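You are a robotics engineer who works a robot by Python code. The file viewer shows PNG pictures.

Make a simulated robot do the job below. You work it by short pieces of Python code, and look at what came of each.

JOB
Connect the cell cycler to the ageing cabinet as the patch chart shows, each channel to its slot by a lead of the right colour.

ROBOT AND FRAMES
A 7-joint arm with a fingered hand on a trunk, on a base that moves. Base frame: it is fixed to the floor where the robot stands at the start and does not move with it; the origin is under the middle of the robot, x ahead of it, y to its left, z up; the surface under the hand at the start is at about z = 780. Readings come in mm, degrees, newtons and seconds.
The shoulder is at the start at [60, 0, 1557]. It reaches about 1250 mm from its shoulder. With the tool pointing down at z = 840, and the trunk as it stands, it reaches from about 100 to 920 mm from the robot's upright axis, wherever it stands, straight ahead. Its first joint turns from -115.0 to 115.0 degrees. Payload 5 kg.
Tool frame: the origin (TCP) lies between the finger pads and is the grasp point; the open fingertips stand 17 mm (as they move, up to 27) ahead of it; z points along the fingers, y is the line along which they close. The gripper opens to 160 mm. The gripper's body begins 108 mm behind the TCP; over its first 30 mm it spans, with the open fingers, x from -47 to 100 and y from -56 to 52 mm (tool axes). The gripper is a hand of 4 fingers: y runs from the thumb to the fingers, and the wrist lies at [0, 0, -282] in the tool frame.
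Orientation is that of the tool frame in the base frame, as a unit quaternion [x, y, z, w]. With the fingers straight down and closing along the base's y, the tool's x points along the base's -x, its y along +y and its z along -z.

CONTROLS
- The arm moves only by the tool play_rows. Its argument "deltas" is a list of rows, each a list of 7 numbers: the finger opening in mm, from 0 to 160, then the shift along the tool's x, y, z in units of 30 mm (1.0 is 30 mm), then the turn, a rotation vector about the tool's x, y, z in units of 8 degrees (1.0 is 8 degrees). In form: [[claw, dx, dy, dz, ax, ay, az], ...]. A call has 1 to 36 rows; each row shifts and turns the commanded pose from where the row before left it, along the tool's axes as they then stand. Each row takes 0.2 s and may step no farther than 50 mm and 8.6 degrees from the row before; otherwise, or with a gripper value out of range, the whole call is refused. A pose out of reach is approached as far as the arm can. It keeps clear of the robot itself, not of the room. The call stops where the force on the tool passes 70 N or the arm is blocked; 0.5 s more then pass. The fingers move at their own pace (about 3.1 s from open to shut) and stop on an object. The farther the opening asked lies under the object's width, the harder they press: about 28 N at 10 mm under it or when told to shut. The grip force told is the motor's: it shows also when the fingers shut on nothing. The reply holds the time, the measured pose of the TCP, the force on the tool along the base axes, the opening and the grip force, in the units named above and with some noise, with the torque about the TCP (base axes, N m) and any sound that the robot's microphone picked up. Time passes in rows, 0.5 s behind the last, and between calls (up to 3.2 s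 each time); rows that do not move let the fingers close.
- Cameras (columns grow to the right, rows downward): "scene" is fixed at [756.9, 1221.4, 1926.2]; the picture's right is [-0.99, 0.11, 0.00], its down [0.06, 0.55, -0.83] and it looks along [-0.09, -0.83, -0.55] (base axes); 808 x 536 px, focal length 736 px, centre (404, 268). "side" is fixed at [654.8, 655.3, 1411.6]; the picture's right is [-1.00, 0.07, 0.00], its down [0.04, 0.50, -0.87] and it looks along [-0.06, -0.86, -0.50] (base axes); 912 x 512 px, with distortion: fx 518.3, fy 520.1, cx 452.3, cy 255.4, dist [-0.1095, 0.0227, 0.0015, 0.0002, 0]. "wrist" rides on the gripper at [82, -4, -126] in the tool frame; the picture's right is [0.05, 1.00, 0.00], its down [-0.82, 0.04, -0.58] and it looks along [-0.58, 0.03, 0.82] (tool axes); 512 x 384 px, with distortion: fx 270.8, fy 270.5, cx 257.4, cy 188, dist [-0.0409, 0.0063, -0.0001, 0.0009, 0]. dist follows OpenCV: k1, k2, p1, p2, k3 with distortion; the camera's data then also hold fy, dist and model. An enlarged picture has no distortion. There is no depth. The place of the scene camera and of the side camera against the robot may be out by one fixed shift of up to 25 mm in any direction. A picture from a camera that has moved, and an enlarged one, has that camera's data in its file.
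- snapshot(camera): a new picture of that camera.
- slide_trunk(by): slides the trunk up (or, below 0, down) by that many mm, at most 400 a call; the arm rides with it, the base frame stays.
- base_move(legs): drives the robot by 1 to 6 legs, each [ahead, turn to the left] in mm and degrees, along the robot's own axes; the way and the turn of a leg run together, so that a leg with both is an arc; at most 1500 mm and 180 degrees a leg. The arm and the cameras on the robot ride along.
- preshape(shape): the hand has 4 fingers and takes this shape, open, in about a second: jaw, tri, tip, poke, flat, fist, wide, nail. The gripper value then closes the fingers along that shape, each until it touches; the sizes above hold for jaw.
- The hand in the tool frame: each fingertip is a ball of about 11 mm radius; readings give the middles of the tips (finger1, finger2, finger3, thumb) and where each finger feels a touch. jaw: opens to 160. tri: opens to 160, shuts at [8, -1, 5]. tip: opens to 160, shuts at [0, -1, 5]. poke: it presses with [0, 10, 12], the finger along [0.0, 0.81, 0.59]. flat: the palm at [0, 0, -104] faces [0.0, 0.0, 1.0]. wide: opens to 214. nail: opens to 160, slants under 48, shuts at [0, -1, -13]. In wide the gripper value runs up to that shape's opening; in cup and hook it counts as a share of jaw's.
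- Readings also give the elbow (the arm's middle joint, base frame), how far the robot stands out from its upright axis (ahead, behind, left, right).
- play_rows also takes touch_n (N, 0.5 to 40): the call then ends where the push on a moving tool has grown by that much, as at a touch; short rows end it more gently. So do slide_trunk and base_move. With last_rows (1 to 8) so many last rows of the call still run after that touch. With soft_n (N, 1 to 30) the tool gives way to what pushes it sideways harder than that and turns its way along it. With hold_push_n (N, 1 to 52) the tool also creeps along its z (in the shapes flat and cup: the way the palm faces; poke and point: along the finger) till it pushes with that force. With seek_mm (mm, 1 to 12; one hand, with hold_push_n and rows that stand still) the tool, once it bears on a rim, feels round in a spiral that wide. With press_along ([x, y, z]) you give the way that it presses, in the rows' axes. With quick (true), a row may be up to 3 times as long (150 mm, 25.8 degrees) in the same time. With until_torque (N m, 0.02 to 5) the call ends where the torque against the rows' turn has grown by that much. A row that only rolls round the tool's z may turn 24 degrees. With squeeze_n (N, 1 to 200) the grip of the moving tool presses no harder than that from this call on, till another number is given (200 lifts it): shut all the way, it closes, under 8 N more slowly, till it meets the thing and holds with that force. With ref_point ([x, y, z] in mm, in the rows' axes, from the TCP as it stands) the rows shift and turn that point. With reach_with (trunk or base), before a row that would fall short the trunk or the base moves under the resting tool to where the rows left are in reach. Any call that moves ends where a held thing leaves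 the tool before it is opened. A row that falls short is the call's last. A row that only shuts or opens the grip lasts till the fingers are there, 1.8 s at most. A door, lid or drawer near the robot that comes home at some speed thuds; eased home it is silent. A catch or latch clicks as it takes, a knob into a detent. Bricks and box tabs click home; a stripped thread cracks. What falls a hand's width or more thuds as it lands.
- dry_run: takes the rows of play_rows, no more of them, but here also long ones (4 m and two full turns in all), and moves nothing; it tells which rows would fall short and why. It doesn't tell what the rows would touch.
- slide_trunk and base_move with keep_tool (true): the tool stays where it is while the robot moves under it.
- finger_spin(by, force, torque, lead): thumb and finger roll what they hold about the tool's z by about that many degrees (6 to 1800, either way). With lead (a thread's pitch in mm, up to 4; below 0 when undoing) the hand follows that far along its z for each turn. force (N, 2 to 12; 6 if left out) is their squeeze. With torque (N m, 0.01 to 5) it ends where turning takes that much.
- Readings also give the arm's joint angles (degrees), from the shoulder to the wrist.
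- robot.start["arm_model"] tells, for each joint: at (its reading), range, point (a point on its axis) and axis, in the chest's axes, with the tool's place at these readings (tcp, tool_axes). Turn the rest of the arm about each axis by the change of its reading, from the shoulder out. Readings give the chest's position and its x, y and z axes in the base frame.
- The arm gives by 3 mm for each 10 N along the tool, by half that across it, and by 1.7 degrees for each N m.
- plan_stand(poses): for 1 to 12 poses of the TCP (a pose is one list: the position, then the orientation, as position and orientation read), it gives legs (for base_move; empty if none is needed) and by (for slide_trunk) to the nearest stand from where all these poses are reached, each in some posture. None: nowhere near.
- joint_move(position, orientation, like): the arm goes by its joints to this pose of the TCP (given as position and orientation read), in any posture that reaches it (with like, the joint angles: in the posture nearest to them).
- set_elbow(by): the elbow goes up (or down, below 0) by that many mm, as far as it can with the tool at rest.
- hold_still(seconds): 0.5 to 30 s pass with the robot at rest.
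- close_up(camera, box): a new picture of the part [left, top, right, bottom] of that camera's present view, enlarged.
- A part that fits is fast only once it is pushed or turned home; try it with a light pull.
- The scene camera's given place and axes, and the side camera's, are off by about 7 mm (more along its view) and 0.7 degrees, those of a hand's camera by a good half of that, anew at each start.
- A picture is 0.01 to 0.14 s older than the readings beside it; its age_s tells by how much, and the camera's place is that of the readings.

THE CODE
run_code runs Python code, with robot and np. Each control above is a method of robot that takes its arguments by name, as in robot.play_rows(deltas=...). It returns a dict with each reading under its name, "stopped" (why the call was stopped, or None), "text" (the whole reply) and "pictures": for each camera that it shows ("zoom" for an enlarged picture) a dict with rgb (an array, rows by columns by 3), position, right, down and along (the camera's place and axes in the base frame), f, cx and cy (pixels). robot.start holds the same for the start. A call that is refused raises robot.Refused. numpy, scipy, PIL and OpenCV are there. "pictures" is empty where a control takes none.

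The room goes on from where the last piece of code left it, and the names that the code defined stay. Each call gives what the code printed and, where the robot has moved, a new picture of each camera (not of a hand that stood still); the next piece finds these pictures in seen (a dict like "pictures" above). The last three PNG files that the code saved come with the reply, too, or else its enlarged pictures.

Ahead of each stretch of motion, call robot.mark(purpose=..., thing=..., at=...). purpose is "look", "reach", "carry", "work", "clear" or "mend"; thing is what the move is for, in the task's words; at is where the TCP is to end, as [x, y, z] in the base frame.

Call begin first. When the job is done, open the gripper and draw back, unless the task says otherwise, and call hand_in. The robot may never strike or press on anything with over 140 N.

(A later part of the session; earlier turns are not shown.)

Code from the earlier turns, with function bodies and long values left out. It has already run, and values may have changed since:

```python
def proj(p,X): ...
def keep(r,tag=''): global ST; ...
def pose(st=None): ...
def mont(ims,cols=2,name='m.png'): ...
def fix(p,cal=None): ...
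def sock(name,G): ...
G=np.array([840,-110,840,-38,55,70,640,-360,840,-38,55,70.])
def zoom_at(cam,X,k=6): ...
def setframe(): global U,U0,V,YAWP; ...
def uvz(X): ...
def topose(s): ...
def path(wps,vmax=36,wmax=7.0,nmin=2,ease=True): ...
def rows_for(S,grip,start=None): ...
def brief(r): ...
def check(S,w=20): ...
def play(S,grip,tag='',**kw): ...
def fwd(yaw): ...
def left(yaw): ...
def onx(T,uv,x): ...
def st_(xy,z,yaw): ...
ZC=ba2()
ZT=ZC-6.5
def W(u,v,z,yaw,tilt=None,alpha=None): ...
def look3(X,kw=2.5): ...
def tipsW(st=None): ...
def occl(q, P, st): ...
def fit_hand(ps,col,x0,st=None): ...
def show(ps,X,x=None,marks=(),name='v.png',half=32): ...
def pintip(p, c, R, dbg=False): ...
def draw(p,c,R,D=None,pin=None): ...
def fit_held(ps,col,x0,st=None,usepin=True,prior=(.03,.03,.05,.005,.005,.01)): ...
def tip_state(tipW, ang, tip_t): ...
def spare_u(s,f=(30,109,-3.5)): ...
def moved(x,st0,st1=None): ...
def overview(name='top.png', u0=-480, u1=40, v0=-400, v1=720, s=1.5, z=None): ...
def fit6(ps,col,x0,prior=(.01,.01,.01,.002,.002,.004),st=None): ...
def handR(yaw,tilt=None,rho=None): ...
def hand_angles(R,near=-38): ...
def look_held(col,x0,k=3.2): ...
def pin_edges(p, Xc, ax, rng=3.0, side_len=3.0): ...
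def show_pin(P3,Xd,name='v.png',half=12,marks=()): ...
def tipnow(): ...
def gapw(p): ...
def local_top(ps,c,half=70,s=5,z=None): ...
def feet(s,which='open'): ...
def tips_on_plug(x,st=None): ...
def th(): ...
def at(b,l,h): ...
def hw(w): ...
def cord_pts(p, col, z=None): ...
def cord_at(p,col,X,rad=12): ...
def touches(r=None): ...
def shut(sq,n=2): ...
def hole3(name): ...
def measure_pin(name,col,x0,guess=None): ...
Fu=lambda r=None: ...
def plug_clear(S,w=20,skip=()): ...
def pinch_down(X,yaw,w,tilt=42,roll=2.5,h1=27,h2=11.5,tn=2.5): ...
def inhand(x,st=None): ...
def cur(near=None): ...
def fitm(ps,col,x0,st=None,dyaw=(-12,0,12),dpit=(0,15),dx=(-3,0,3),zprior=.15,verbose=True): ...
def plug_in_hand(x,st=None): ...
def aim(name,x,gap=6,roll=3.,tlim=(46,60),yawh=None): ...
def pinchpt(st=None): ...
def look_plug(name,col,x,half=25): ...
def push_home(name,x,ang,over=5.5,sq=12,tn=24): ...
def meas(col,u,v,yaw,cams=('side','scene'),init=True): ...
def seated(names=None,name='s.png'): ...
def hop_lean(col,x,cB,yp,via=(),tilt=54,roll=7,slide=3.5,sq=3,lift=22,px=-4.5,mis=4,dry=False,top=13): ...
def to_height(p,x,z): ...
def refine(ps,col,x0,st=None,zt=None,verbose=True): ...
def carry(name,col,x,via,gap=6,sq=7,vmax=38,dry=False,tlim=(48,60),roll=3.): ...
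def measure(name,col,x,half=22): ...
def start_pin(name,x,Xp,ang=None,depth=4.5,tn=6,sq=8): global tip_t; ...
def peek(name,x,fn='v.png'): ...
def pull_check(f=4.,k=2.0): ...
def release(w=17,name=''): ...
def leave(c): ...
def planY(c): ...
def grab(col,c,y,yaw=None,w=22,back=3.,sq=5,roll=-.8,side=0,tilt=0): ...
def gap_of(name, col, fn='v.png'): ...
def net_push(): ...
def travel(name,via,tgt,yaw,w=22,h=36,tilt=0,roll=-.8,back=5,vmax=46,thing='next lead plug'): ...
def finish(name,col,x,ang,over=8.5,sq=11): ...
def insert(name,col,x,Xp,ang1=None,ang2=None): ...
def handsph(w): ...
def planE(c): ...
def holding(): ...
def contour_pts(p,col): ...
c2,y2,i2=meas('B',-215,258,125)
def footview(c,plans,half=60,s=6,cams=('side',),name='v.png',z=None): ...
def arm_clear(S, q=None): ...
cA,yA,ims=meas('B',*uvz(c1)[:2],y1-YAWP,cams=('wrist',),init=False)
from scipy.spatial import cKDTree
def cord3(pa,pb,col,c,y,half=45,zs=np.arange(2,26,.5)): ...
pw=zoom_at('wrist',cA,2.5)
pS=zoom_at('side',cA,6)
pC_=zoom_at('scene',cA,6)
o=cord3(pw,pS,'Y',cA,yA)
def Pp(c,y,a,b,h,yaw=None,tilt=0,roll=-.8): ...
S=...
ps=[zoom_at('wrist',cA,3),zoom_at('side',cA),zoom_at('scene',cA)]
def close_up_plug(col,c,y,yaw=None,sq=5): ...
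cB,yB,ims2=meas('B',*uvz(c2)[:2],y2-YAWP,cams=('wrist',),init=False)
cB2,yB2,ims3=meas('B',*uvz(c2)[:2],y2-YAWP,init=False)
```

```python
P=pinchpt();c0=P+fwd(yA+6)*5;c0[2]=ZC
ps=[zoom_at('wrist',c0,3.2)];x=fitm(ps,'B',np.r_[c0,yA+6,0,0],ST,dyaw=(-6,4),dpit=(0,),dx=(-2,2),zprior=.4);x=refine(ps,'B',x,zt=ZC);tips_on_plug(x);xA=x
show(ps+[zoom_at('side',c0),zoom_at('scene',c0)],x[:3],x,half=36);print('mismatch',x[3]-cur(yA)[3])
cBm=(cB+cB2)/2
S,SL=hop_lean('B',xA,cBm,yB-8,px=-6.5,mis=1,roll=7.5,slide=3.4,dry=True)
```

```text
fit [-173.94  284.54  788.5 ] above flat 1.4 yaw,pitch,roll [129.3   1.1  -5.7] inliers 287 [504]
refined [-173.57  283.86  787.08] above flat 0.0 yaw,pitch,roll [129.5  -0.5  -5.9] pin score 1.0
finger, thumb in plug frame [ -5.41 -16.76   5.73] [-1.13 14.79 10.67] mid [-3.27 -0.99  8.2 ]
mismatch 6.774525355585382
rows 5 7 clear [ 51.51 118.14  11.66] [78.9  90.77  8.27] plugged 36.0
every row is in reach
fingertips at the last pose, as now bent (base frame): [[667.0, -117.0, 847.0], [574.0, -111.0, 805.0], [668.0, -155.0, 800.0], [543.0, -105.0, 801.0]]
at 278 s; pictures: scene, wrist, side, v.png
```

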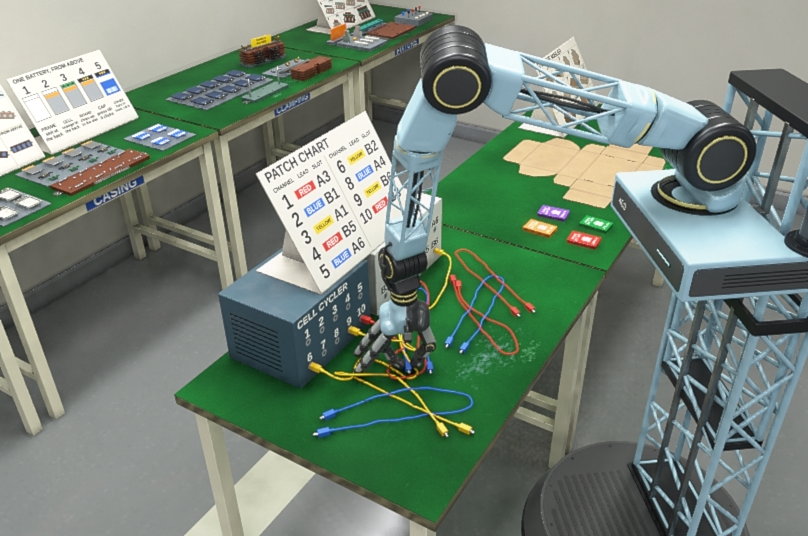

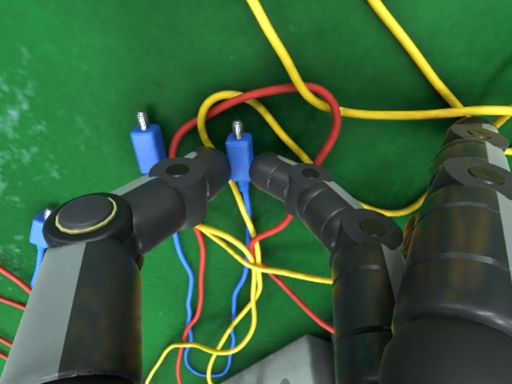

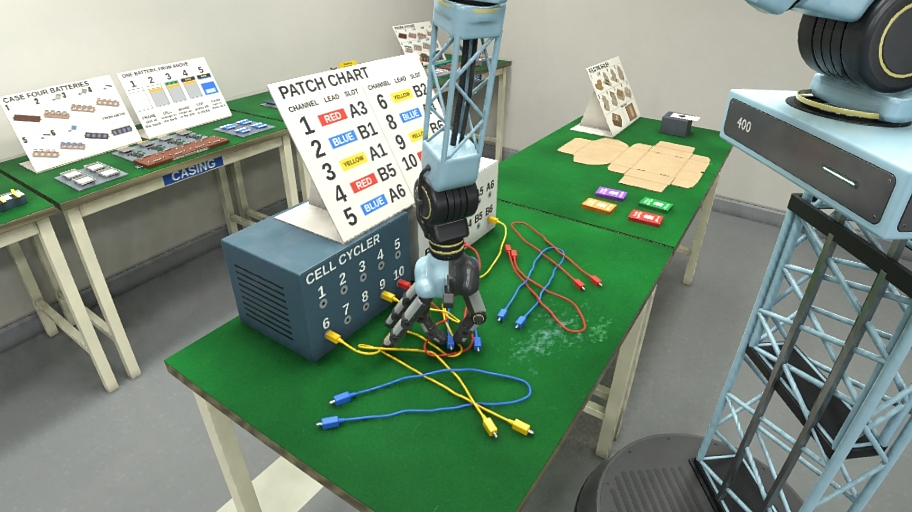

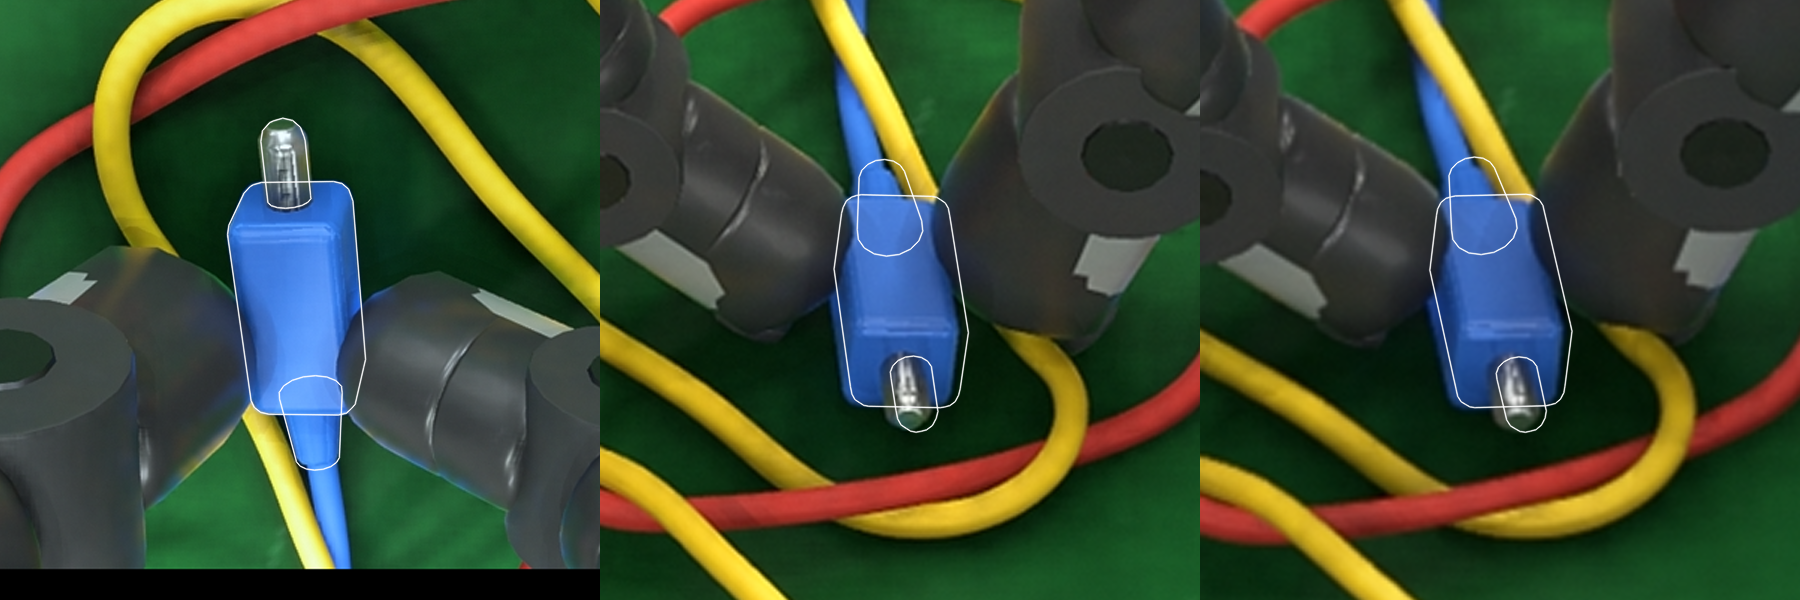

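```python
def hop(col,x,cB,yp,via=(),lift=22,top=13,dry=False,vmax=34,ahead=3):
    global HP
    c=cur(x[3]);ct=inhand(x);m0=x[3]-c[3]
    T=cB+fwd(yp)*ahead-left(yp)*.5+[0,0,top]
    sE=tip_state(T,np.array([yp-m0,0,0.]),ct);sE[2]=c[2]+top+.3
    D=sE[:3]-c[:3];D[2]=0;L=np.linalg.norm(D);D/=L
    s0=c.copy();s0[2]+=12;s0[:3]+=D*min(6,L*.1);s0[5]=0
    if len(via)==0:
        s1=(c+sE)/2;s1[2]=c[2]+max(lift,top+8);via=[s1]
    s2=sE.copy();s2[2]+=6;s2[:3]-=D*min(6,L*.12)
    S=path([c,s0,*via,s2,sE],vmax=vmax,wmax=7.5)
    print('rows',len(S),'clear',check(S),'plugged',np.min(plug_clear(S)))
    t=robot.dry_run(deltas=rows_for(S,0))['text']
    if dry: print(t[:300]);return S
    assert 'every row' in t and check(S)[:2].min()>0
    robot.mark(purpose='carry',thing='lead plug, rested on another plug to lean the hand',at=topose(sE)[0].tolist())
    st0=ST;f0=np.array(ST['fingertips'])[[1,3]].mean(0);r=play(S,0,'hop',squeeze_n=5);th()
    if not holding() or r['stopped']: print('NOT HOLDING / STOPPED');return None
    x1=moved(x,st0);x1[:3]+=pose()[1]@((np.array(ST['fingertips'])[[1,3]].mean(0)-f0)*[0,1,0])
    ps=[zoom_at('wrist',x1[:3],3.2)];x1=fitm(ps,col,x1,ST,dyaw=(-8,0,8),dpit=(0,12),dx=(-2,2),zprior=.3,verbose=False);x1=refine(ps,col,x1,zt=ZC+top+.2);tips_on_plug(x1)
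    show(ps+[zoom_at('side',x1[:3]),zoom_at('scene',x1[:3])],x1[:3],x1,half=36)
    HP=dict(T=T,z=sE[2],yp=yp,top=top);print('off the support (along, left)',((x1[:3]-T)@np.c_[fwd(yp),left(yp)]).round(1),'z err',round(cur()[2]-sE[2],1));return x1
def lean(col,x,tilt=54,roll=7.5,slide=3.4,sq=3,px=-6.5,mis=1,dry=False):
    c=cur(x[3]);yp=x[3];m0=x[3]-c[3];top=HP['top']
    e=np.zeros(6);e[:2]=(HP['T']-x[:3])[:2];e[:3]-=fwd(yp)*(e[:3]@fwd(yp))*.6;e[2]=np.clip(HP['z']-c[2],-1,1)
    x0=((pinchpt()-x[:3])@fwd(x[3]));n=int(np.ceil(np.linalg.norm([tilt,roll,m0-mis])/8.3))
    d=np.r_[fwd(yp)*np.clip(px-x0,-4,3)+[0,0,-slide],m0-mis,tilt-c[4],roll-c[5]];tt=np.arange(1,n+1)/n
    SL=np.array([c+e*min(1,2*t)*.7+d*t for t in tt]);print('clear',check(SL),'plugged',np.min(plug_clear(SL)))
    t=robot.dry_run(deltas=rows_for(SL,0))['text']
    if dry: print(t[:200]);return SL
    assert 'every row' in t and check(SL)[:2].min()>0
    r=play(SL,0,'lean',squeeze_n=sq);th();print('holding',holding())
    x1=np.r_[x[:2]+e[:2]*.7,ZC+top,yp,3,0]
    ps=[zoom_at('wrist',x1[:3],3.2)];x1=fitm(ps,col,x1,ST,dyaw=(-10,0,10),dpit=(0,12),dx=(-3,2),zprior=.3,verbose=False);x1=refine(ps,col,x1,zt=ZC+top+.2);tips_on_plug(x1)
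    show(ps+[zoom_at('side',x1[:3]),zoom_at('scene',x1[:3])],x1[:3],x1,half=36)
    print('mismatch',round(x1[3]-cur(yp)[3],1));return x1
xA[5]=0
x=hop('B',xA,cBm+left(yB)*1.,yB-6,lift=26)
```

```text
rows 5 clear [ 51.37 118.09  10.95] plugged 38.0
t 279.8 stopped: None | pinch [ 562.8  -104.62  806.9    75.3    -0.23    0.11] uvz [-212.38  260.67  806.9 ] | F [0.7, -0.1, 0.3] T [-0.03, 0.06, 0.01] | w 6.7 4.9 | q [9.8, 62.6, -2.2, 116.6, -110.7, -1.9, 114.6]
    fingertips: [[30.6, 111.3, -3.5], [0.2, 12.2, 6.8], [-29.5, 103.3, 1.3], [-0.1, -18.5, 5.0]]
    touch: [-, [-1.2, 4.0, 7.2], -, [1.3, -9.8, 7.3]]
    joints allow a turn about the tool's z of: [330.0, -340.0]
   tip heights [35.11 24.74 30.54 26.48]
refined [-216.96  260.9   800.28] above flat 13.2 yaw,pitch,roll [118.8   4.8  -3.3] pin score 0.97
finger, thumb in plug frame [ -3.03 -16.34   4.38] [-0.04 14.09  7.64] mid [-1.54 -1.12  6.01]
off the support (along, left) [-1.1 -2.3] z err -2.0
at 280 s; pictures: scene, wrist, side, v.png
```

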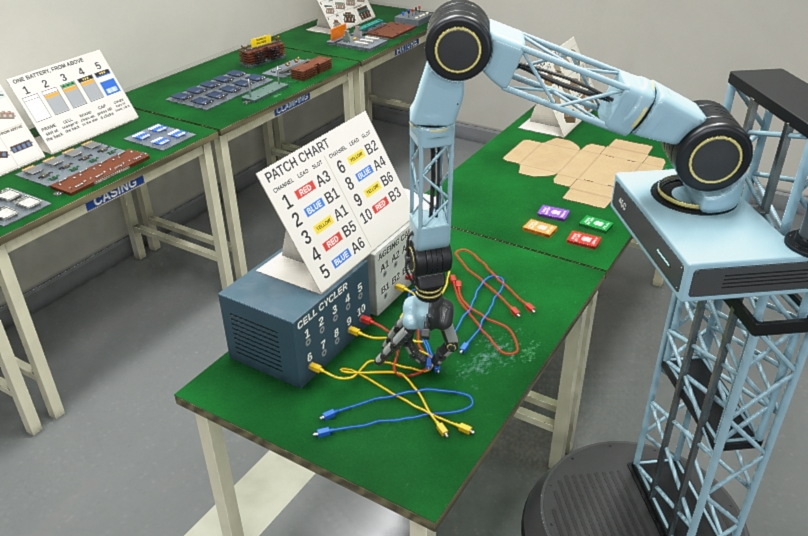

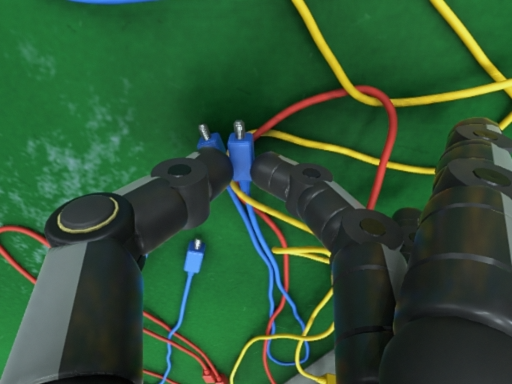

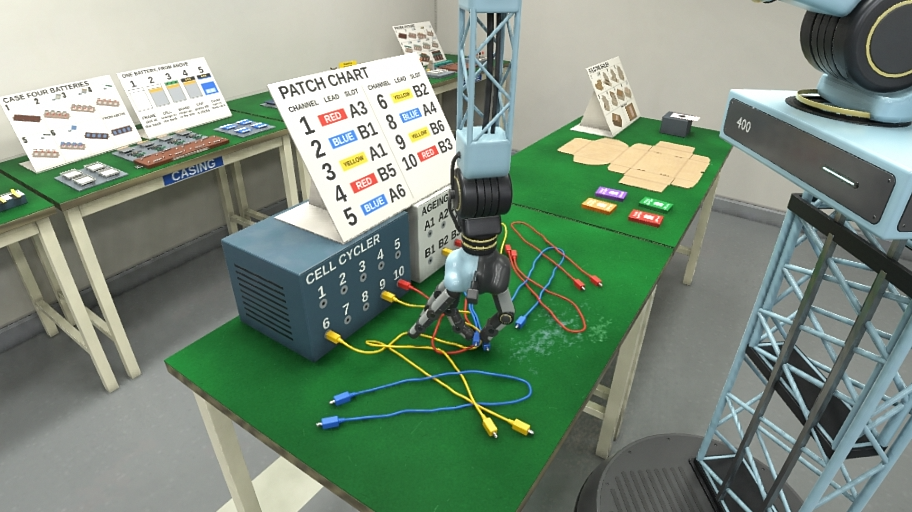

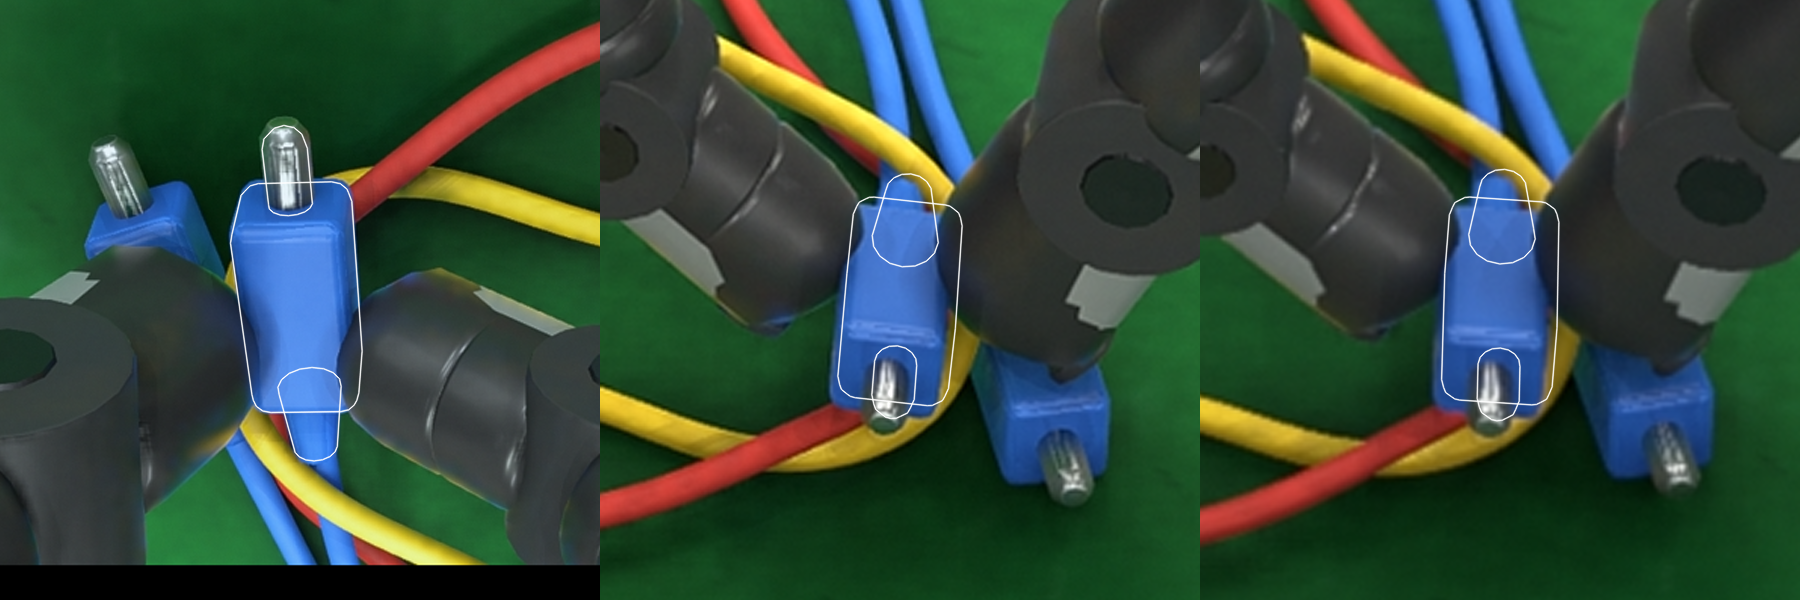

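```python
c=cur(yA);st0=ST
s0=c.copy();s0[2]+=10;s0[:3]+=fwd(c[3])*3
s1=c.copy();s1[2]+=24;s1[:3]+=fwd(c[3]+10)*25
s2=c.copy();s2[2]+=26;s2[:3]+=fwd(c[3]+18)*58;s2[3]+=6
S=path([c,s0,s1,s2],vmax=18);print(len(S),check(S))
robot.mark(purpose='mend',thing='blue lead plug, drawn out of the yellow loop',at=topose(s2)[0].tolist())
r=play(S,0,'free',squeeze_n=5);print(holding());x=moved(x,st0)
ps=[zoom_at('wrist',x[:3],2.4),zoom_at('side',x[:3]-fwd(x[3])*30),zoom_at('scene',x[:3]-fwd(x[3])*30)];show(ps,x[:3]-fwd(x[3])*20,x,half=60)
```

```text
6 [ 87.21 161.19  20.06]
t 282.0 stopped: None | pinch [557.61 -47.33 832.7   81.24  -0.31   0.19] uvz [-251.47  302.88  832.7 ] | F [-0.5, 0.5, -0.5] T [-0.01, 0.03, -0.01] | w 6.6 5.1 | q [4.3, 59.4, -1.2, 120.1, -108.8, -0.9, 112.7]
    fingertips: [[30.6, 111.3, -3.5], [0.2, 12.2, 6.8], [-29.5, 103.3, 1.3], [-0.1, -18.5, 5.0]]
    touch: [-, [-1.1, 4.3, 6.9], -, [1.0, -9.3, 7.5]]
    joints allow a turn about the tool's z of: [330.0, -340.0]
True
at 282 s; pictures: scene, wrist, side, v.png
```

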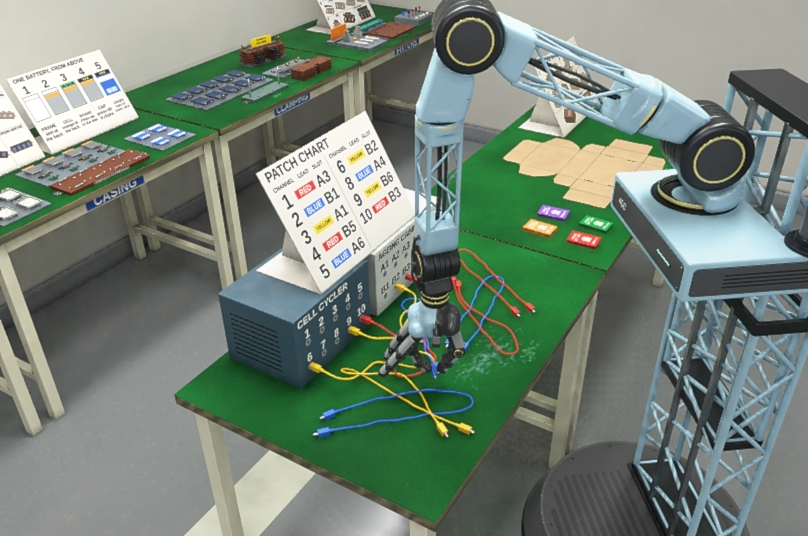

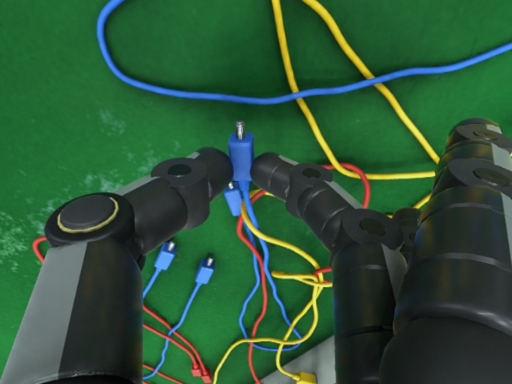

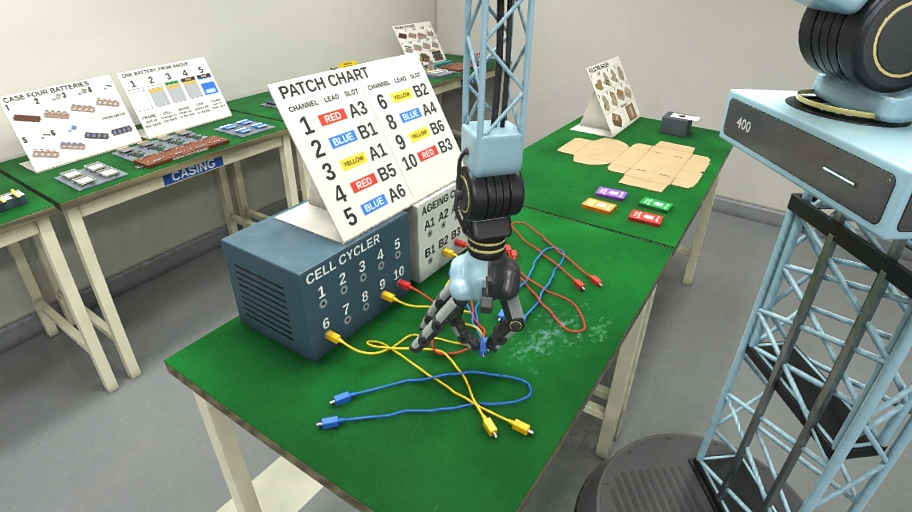

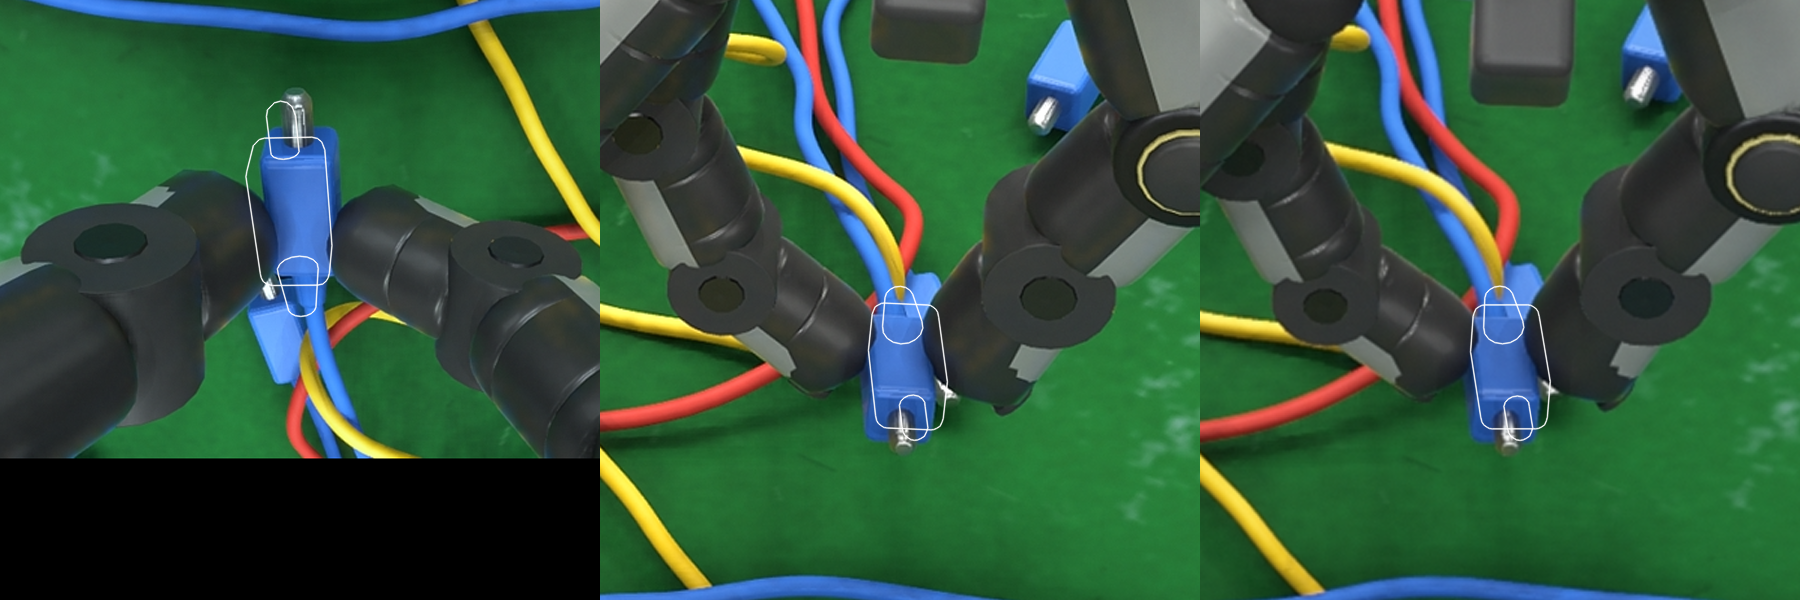

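```python
P3=[zoom_at('wrist',x[:3],3.2),zoom_at('side',x[:3]),zoom_at('scene',x[:3])]
x0=x.copy();x0[:3]+=-left(x[3])*2+[0,0,-2]
y=fitm(P3,'B',x0,ST,dyaw=(-6,0),dpit=(-8,0),dx=(-2,2),zprior=.03);y=refine(P3,'B',y);tips_on_plug(y);show(P3,y[:3],y,half=30)
cS,yS,i1=meas('Y',-340,420,155);mont(i1,2,'m.png')
print('mismatch',y[3]-cur(yA)[3])
```

```text
fit [-255.05  305.05  825.21] above flat 38.1 yaw,pitch,roll [123.6  -3.3  -1.7] inliers 324 [506, 323, 250]
refined [-254.88  304.91  825.1 ] above flat 38.0 yaw,pitch,roll [123.4  -1.8  -1.4] pin score 0.92
finger, thumb in plug frame [ -4.53 -14.06   5.54] [-2.46 16.52  8.08] mid [-3.5   1.23  6.81]
plug [560.16  97.56 787.08] 109.3 res 0.21 uvz [-337.89  419.2   787.08]
   rel yaw 146.9
mismatch 4.512282594297915
at 282 s; pictures: v.png, m.png
```

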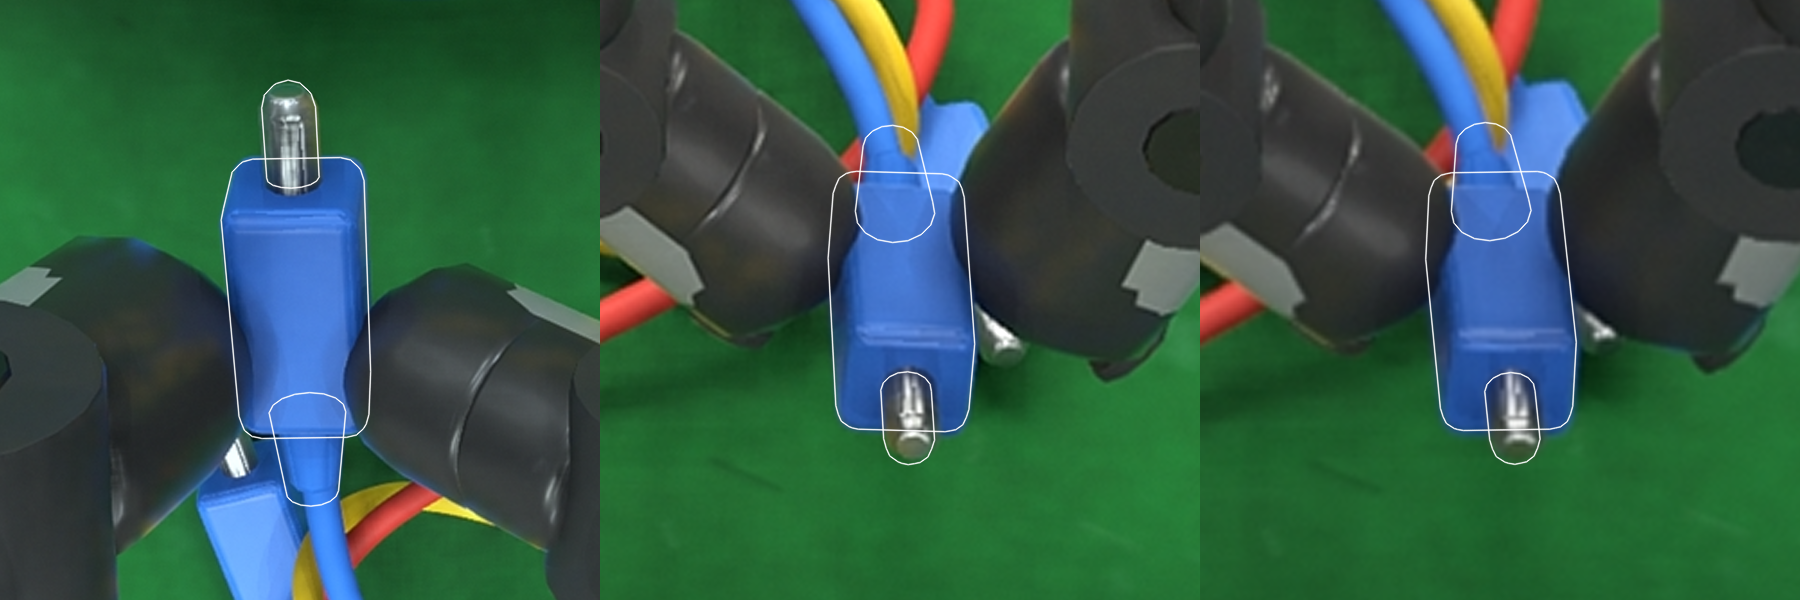

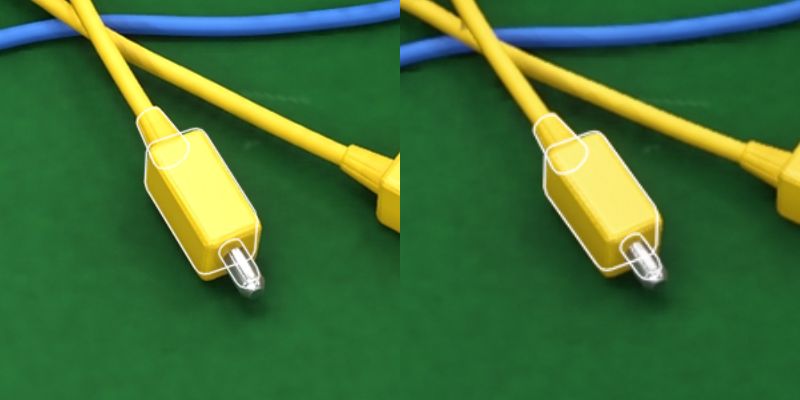

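```python
def hop(col,x,cB,yp,via=(),lift=22,top=13,dry=False,vmax=34,ahead=3,z0=None):
    global HP
    c=cur(x[3]);ct=inhand(x);m0=x[3]-c[3]
    T=cB+fwd(yp)*ahead-left(yp)*.5+[0,0,top]
    sE=tip_state(T,np.array([yp-m0,0,0.]),ct);sE[2]=(c[2] if z0 is None else z0)+top+.3
    D=sE[:3]-c[:3];D[2]=0;L=np.linalg.norm(D);D/=L
    s0=c.copy();s0[2]+=12;s0[:3]+=D*min(6,L*.1);s0[5]=0
    if len(via)==0 and z0 is None:
        s1=(c+sE)/2;s1[2]=c[2]+max(lift,top+8);via=[s1]
    s2=sE.copy();s2[2]+=7;s2[:3]-=D*min(6,L*.12)
    S=path([c]+([s0] if z0 is None else [])+[*via,s2,sE],vmax=vmax,wmax=7.5)
    print('rows',len(S),'clear',check(S),'plugged',np.min(plug_clear(S)))
    t=robot.dry_run(deltas=rows_for(S,0))['text']
    if dry: print(t[:300]);return S
    assert 'every row' in t and check(S)[:2].min()>0
    robot.mark(purpose='carry',thing='lead plug, rested on another plug to lean the hand',at=topose(sE)[0].tolist())
    st0=ST;f0=np.array(ST['fingertips'])[[1,3]].mean(0);r=play(S,0,'hop',squeeze_n=5);th()
    if not holding() or r['stopped']: print('NOT HOLDING / STOPPED');return None
    x1=moved(x,st0);x1[:3]+=pose()[1]@((np.array(ST['fingertips'])[[1,3]].mean(0)-f0)*[0,1,0])
    ps=[zoom_at('wrist',x1[:3],3.2)];x1=fitm(ps,col,x1,ST,dyaw=(-8,0,8),dpit=(0,12),dx=(-2,2),zprior=.3,verbose=False);x1=refine(ps,col,x1,zt=ZC+top+.2);tips_on_plug(x1)
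    show(ps+[zoom_at('side',x1[:3]),zoom_at('scene',x1[:3])],x1[:3],x1,half=36)
    HP=dict(T=T,z=sE[2],yp=yp,top=top);print('off the support (along, left)',((x1[:3]-T)@np.c_[fwd(yp),left(yp)]).round(1),'z err',round(cur()[2]-sE[2],1));return x1
x=y.copy();x[5]=0
yp=YAWP+134
S=hop('B',x,cS+fwd(yS)*.8,yp,dry=True,z0=795.6,vmax=28)
e=S[-1].copy();e[3:]+=[3,54,7.5];S2=path([S[-1],e]);sE=tip_state(sock('8',G)-U*6.5,np.array([YAWP-6,52,3]),np.array([-20,0,20.]))
S3=path([e,W(-270,380,850,YAWP+90,54,7),W(-150,330,865,YAWP+25,53,6),sE],vmax=38,wmax=7.5)
print(len(S),len(S2),len(S3),robot.dry_run(deltas=rows_for(np.r_[S,S2,S3[1::2]],0))['text'][:300])
```

```text
rows 8 clear [134.26 191.6   15.52] plugged 119.0
every row is in reach
fingertips at the last pose, as now bent (base frame): [[673.0, 131.0, 819.0], [575.0, 98.0, 808.0], [667.0, 71.0, 815.0], [544.0, 97.0, 810.0]]
8 10 21 every row is in reach
fingertips at the last pose, as now bent (base frame): [[694.0, -263.0, 884.0], [751.0, -183.0, 849.0], [672.0, -237.0, 834.0], [770.0, -159.0, 849.0]]
at 282 s; pictures: scene, wrist, side
```

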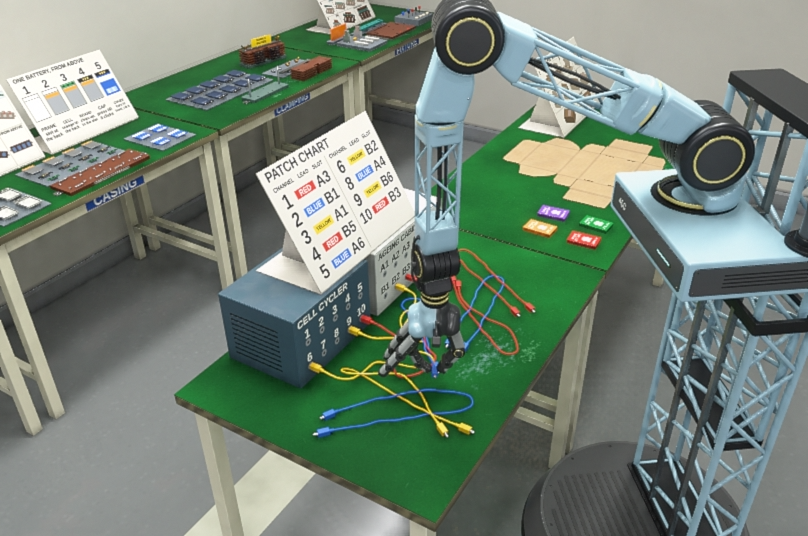

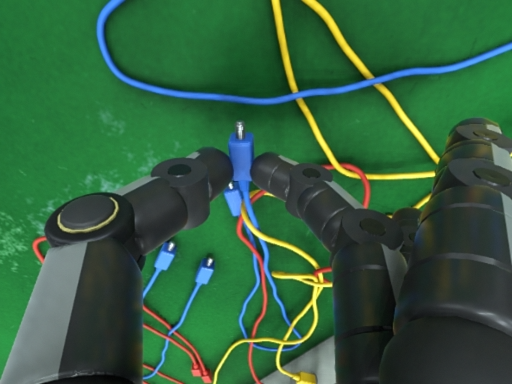

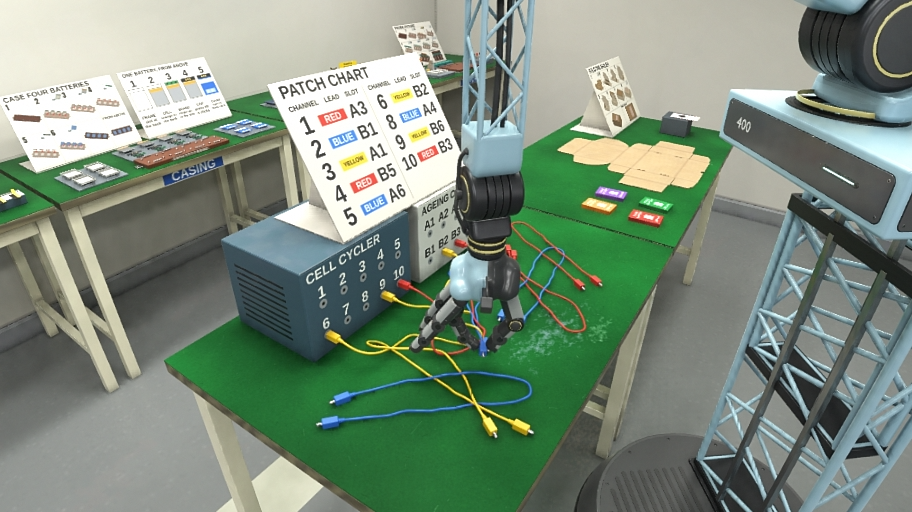

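```python
c=cur(yA);mid=c+(S[-1]-c)*.65;mid[2]=830
x=hop('B',x,cS+fwd(yS)*.8,yp,via=[mid],z0=795.6,vmax=28)
```

```text
rows 8 clear [134.09 191.48  15.52] plugged 118.0
t 284.5 stopped: None | pinch [563.81  98.71 810.9   91.62   0.08   0.08] uvz [-335.7   422.34  810.9 ] | F [0.2, 0.0, 0.5] T [0.03, 0.0, -0.01] | w 6.6 5.4 | q [-12.7, 62.4, -2.0, 116.8, -112.9, -1.9, 123.1]
    fingertips: [[30.6, 111.3, -3.5], [0.2, 12.2, 6.8], [-29.5, 103.3, 1.3], [-0.1, -18.5, 5.0]]
    touch: [-, [-1.1, 4.2, 7.8], -, [0.7, -9.4, 6.3]]
    joints allow a turn about the tool's z of: [240.0, -340.0]
   tip heights [39.22 28.74 34.33 30.49]
refined [-340.24  421.73  800.28] above flat 13.2 yaw,pitch,roll [133.7   0.6  -3.1] pin score 0.97
finger, thumb in plug frame [ -3.36 -16.34   8.21] [-1.23 14.15 11.59] mid [-2.29 -1.09  9.9 ]
off the support (along, left) [-0.3  0.2] z err 2.0
at 285 s; pictures: scene, wrist, side, v.png
```

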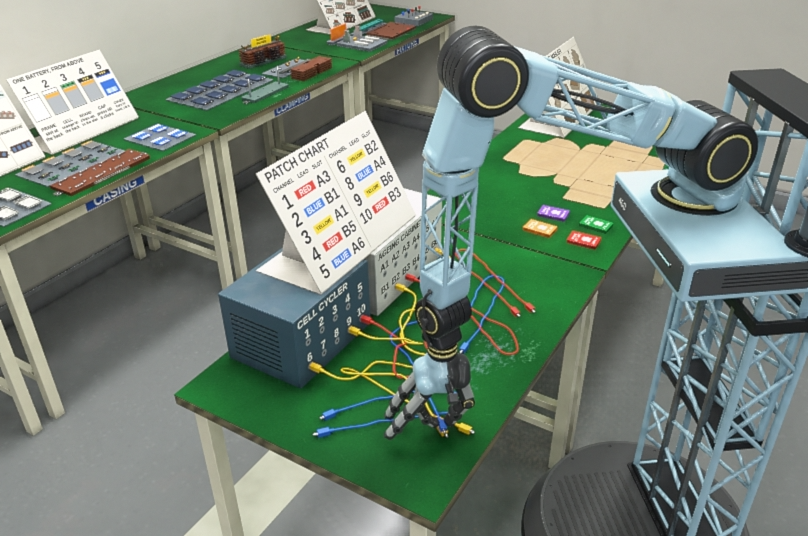

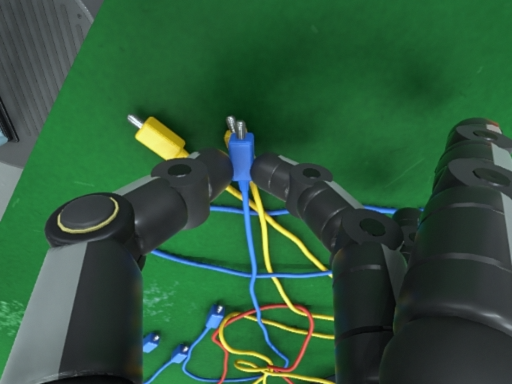

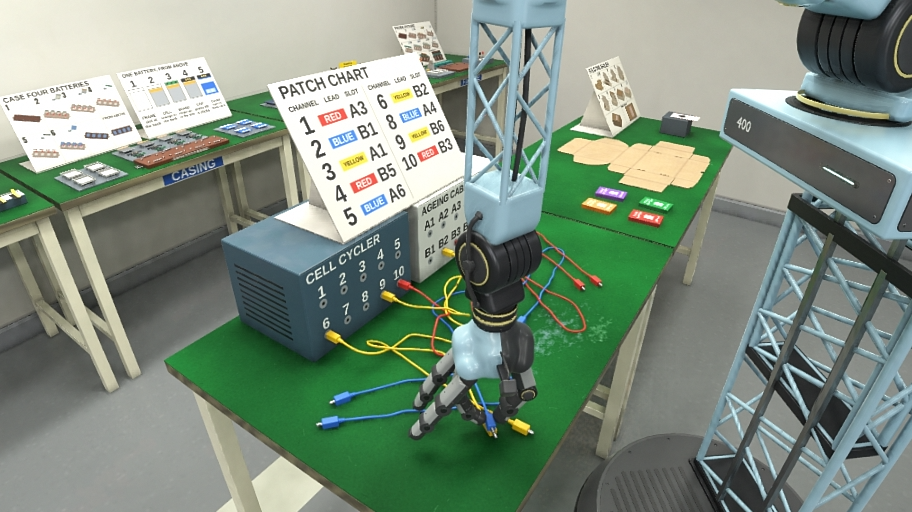

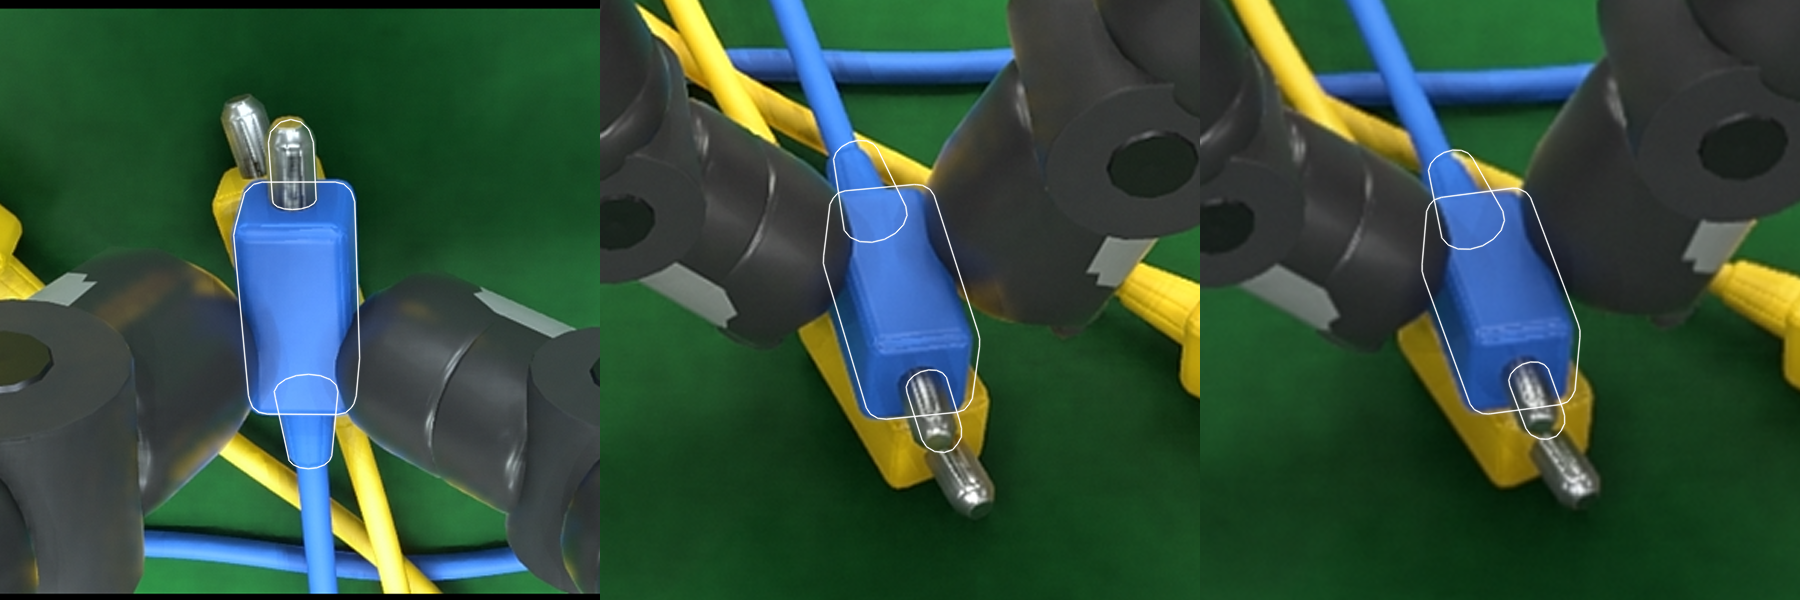

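```python
x=lean('B',x,px=-6.2,mis=1,roll=7.5,slide=3.5)
```

```text
clear [143.61 155.49  10.15] plugged 168.0
t 286.9 stopped: None | pinch [563.03  95.23 805.88  95.06  54.1    7.59] uvz [-334.2   419.11  805.88] | F [0.6, 0.5, -0.8] T [0.0, 0.0, 0.03] | w 4.8 2.8 | q [41.2, 82.6, 27.1, 105.8, -140.5, -29.6, 100.4]
    fingertips: [[30.2, 116.2, -7.9], [0.2, 10.8, 6.6], [-29.9, 110.2, -3.8], [-0.4, -17.3, 4.5]]
    touch: [-, [0.3, 4.5, 6.3], -, [0.1, -7.7, 4.9]]
    joints allow a turn about the tool's z of: [90.0, -290.0]
   tip heights [72.51 26.07 21.08 23.1 ]
holding True
refined [-340.77  423.85  800.28] above flat 13.2 yaw,pitch,roll [135.5   5.5  -3.6] pin score 1.0
finger, thumb in plug frame [ -6.65 -12.48   6.28] [-7.61 15.66  5.13] mid [-7.13  1.59  5.71]
mismatch 2.8
at 287 s; pictures: scene, wrist, side, v.png
```

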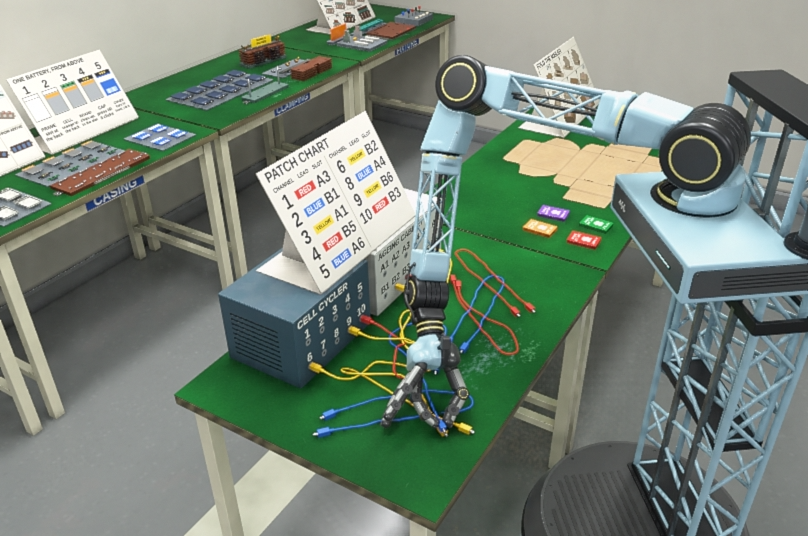

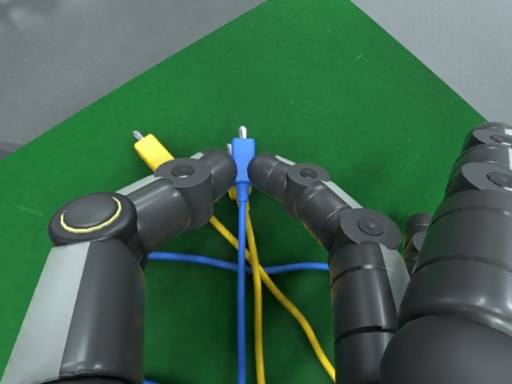

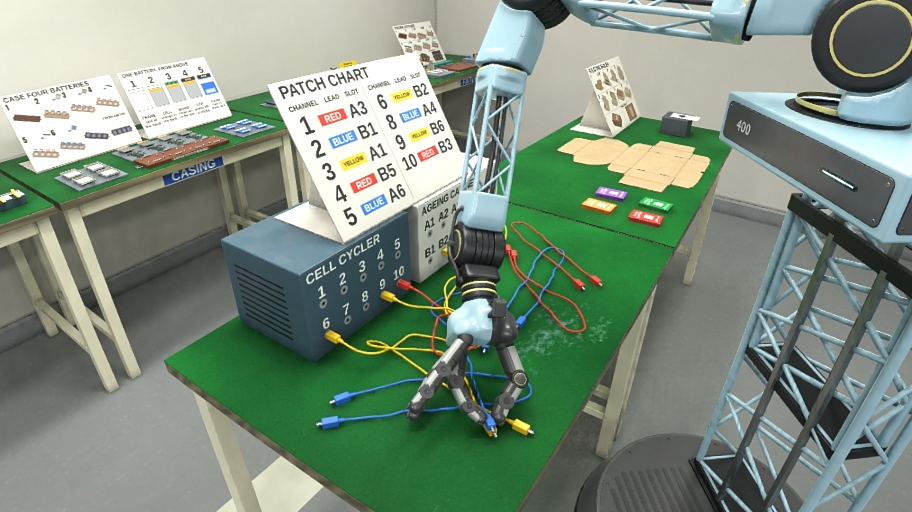

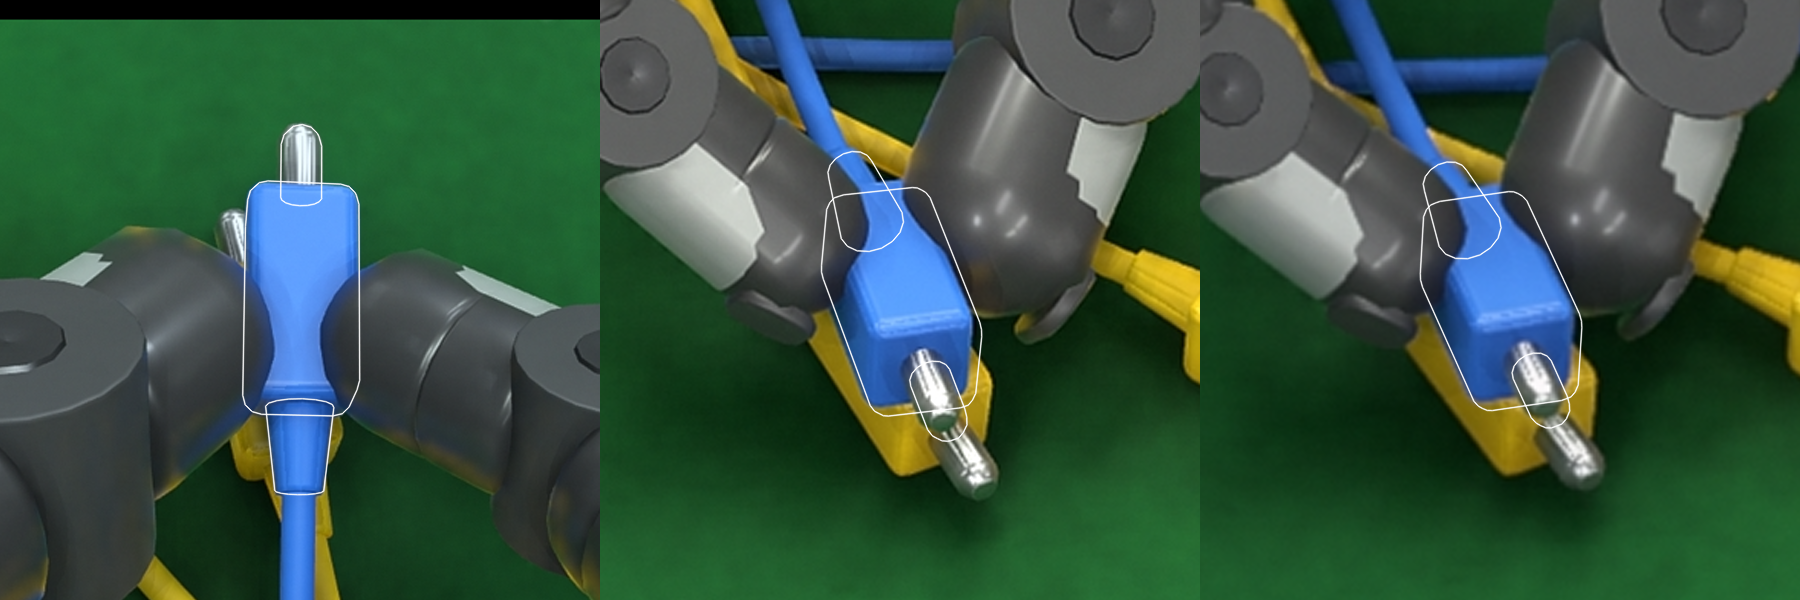

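```python
x[2]+=.8;x[5]=0
via=[W(-290,395,848,YAWP+103,54,7.5),W(-170,345,868,YAWP+35,53,6),W(-85,324,858,YAWP+2,52,5)]
x,Xp=carry('8','B',x,via,gap=6.5)
```

```text
aim: tilt 48.5 hand yaw -3.2 plug yaw -1.2 pitch 0.2 pinch [-36.7 322.9 827.8]
22 [21.58 77.53 24.92] plugged 16.0
t 292.8 stopped: None | pinch [ 742.03 -163.26  828.64  -40.61   48.22    2.86] uvz [-34.63 323.63 828.64] | F [-0.5, 0.6, 0.1] T [-0.02, 0.03, 0.03] | w 4.5 7.0 | q [44.3, 90.3, 46.2, 109.1, 28.5, -78.8, 41.5]
    fingertips: [[29.8, 96.5, 4.3], [0.4, 10.3, 5.6], [-29.5, 94.5, 3.8], [-0.4, -17.3, 4.5]]
    touch: [-, [0.3, 4.8, 3.9], -, [-0.5, -8.0, 4.7]]
    joints allow a turn about the tool's z of: [50.0, -360.0]
holding True F uvz [-0.76  0.17  0.1 ]
pin centre - hole [-7.94  1.49  1.35] yaw,pitch [-0.9 -2.7] dt -1.8 each [-1.6 -2. ] [50. 47.] [54, 63] view off [ 0.2 -0.5  0.1]
finger, thumb in plug frame [ -6.61 -12.46   4.41] [-6.9  15.1   2.47] mid [-6.76  1.32  3.44]
at 293 s; pictures: scene, wrist, side, v.png
```

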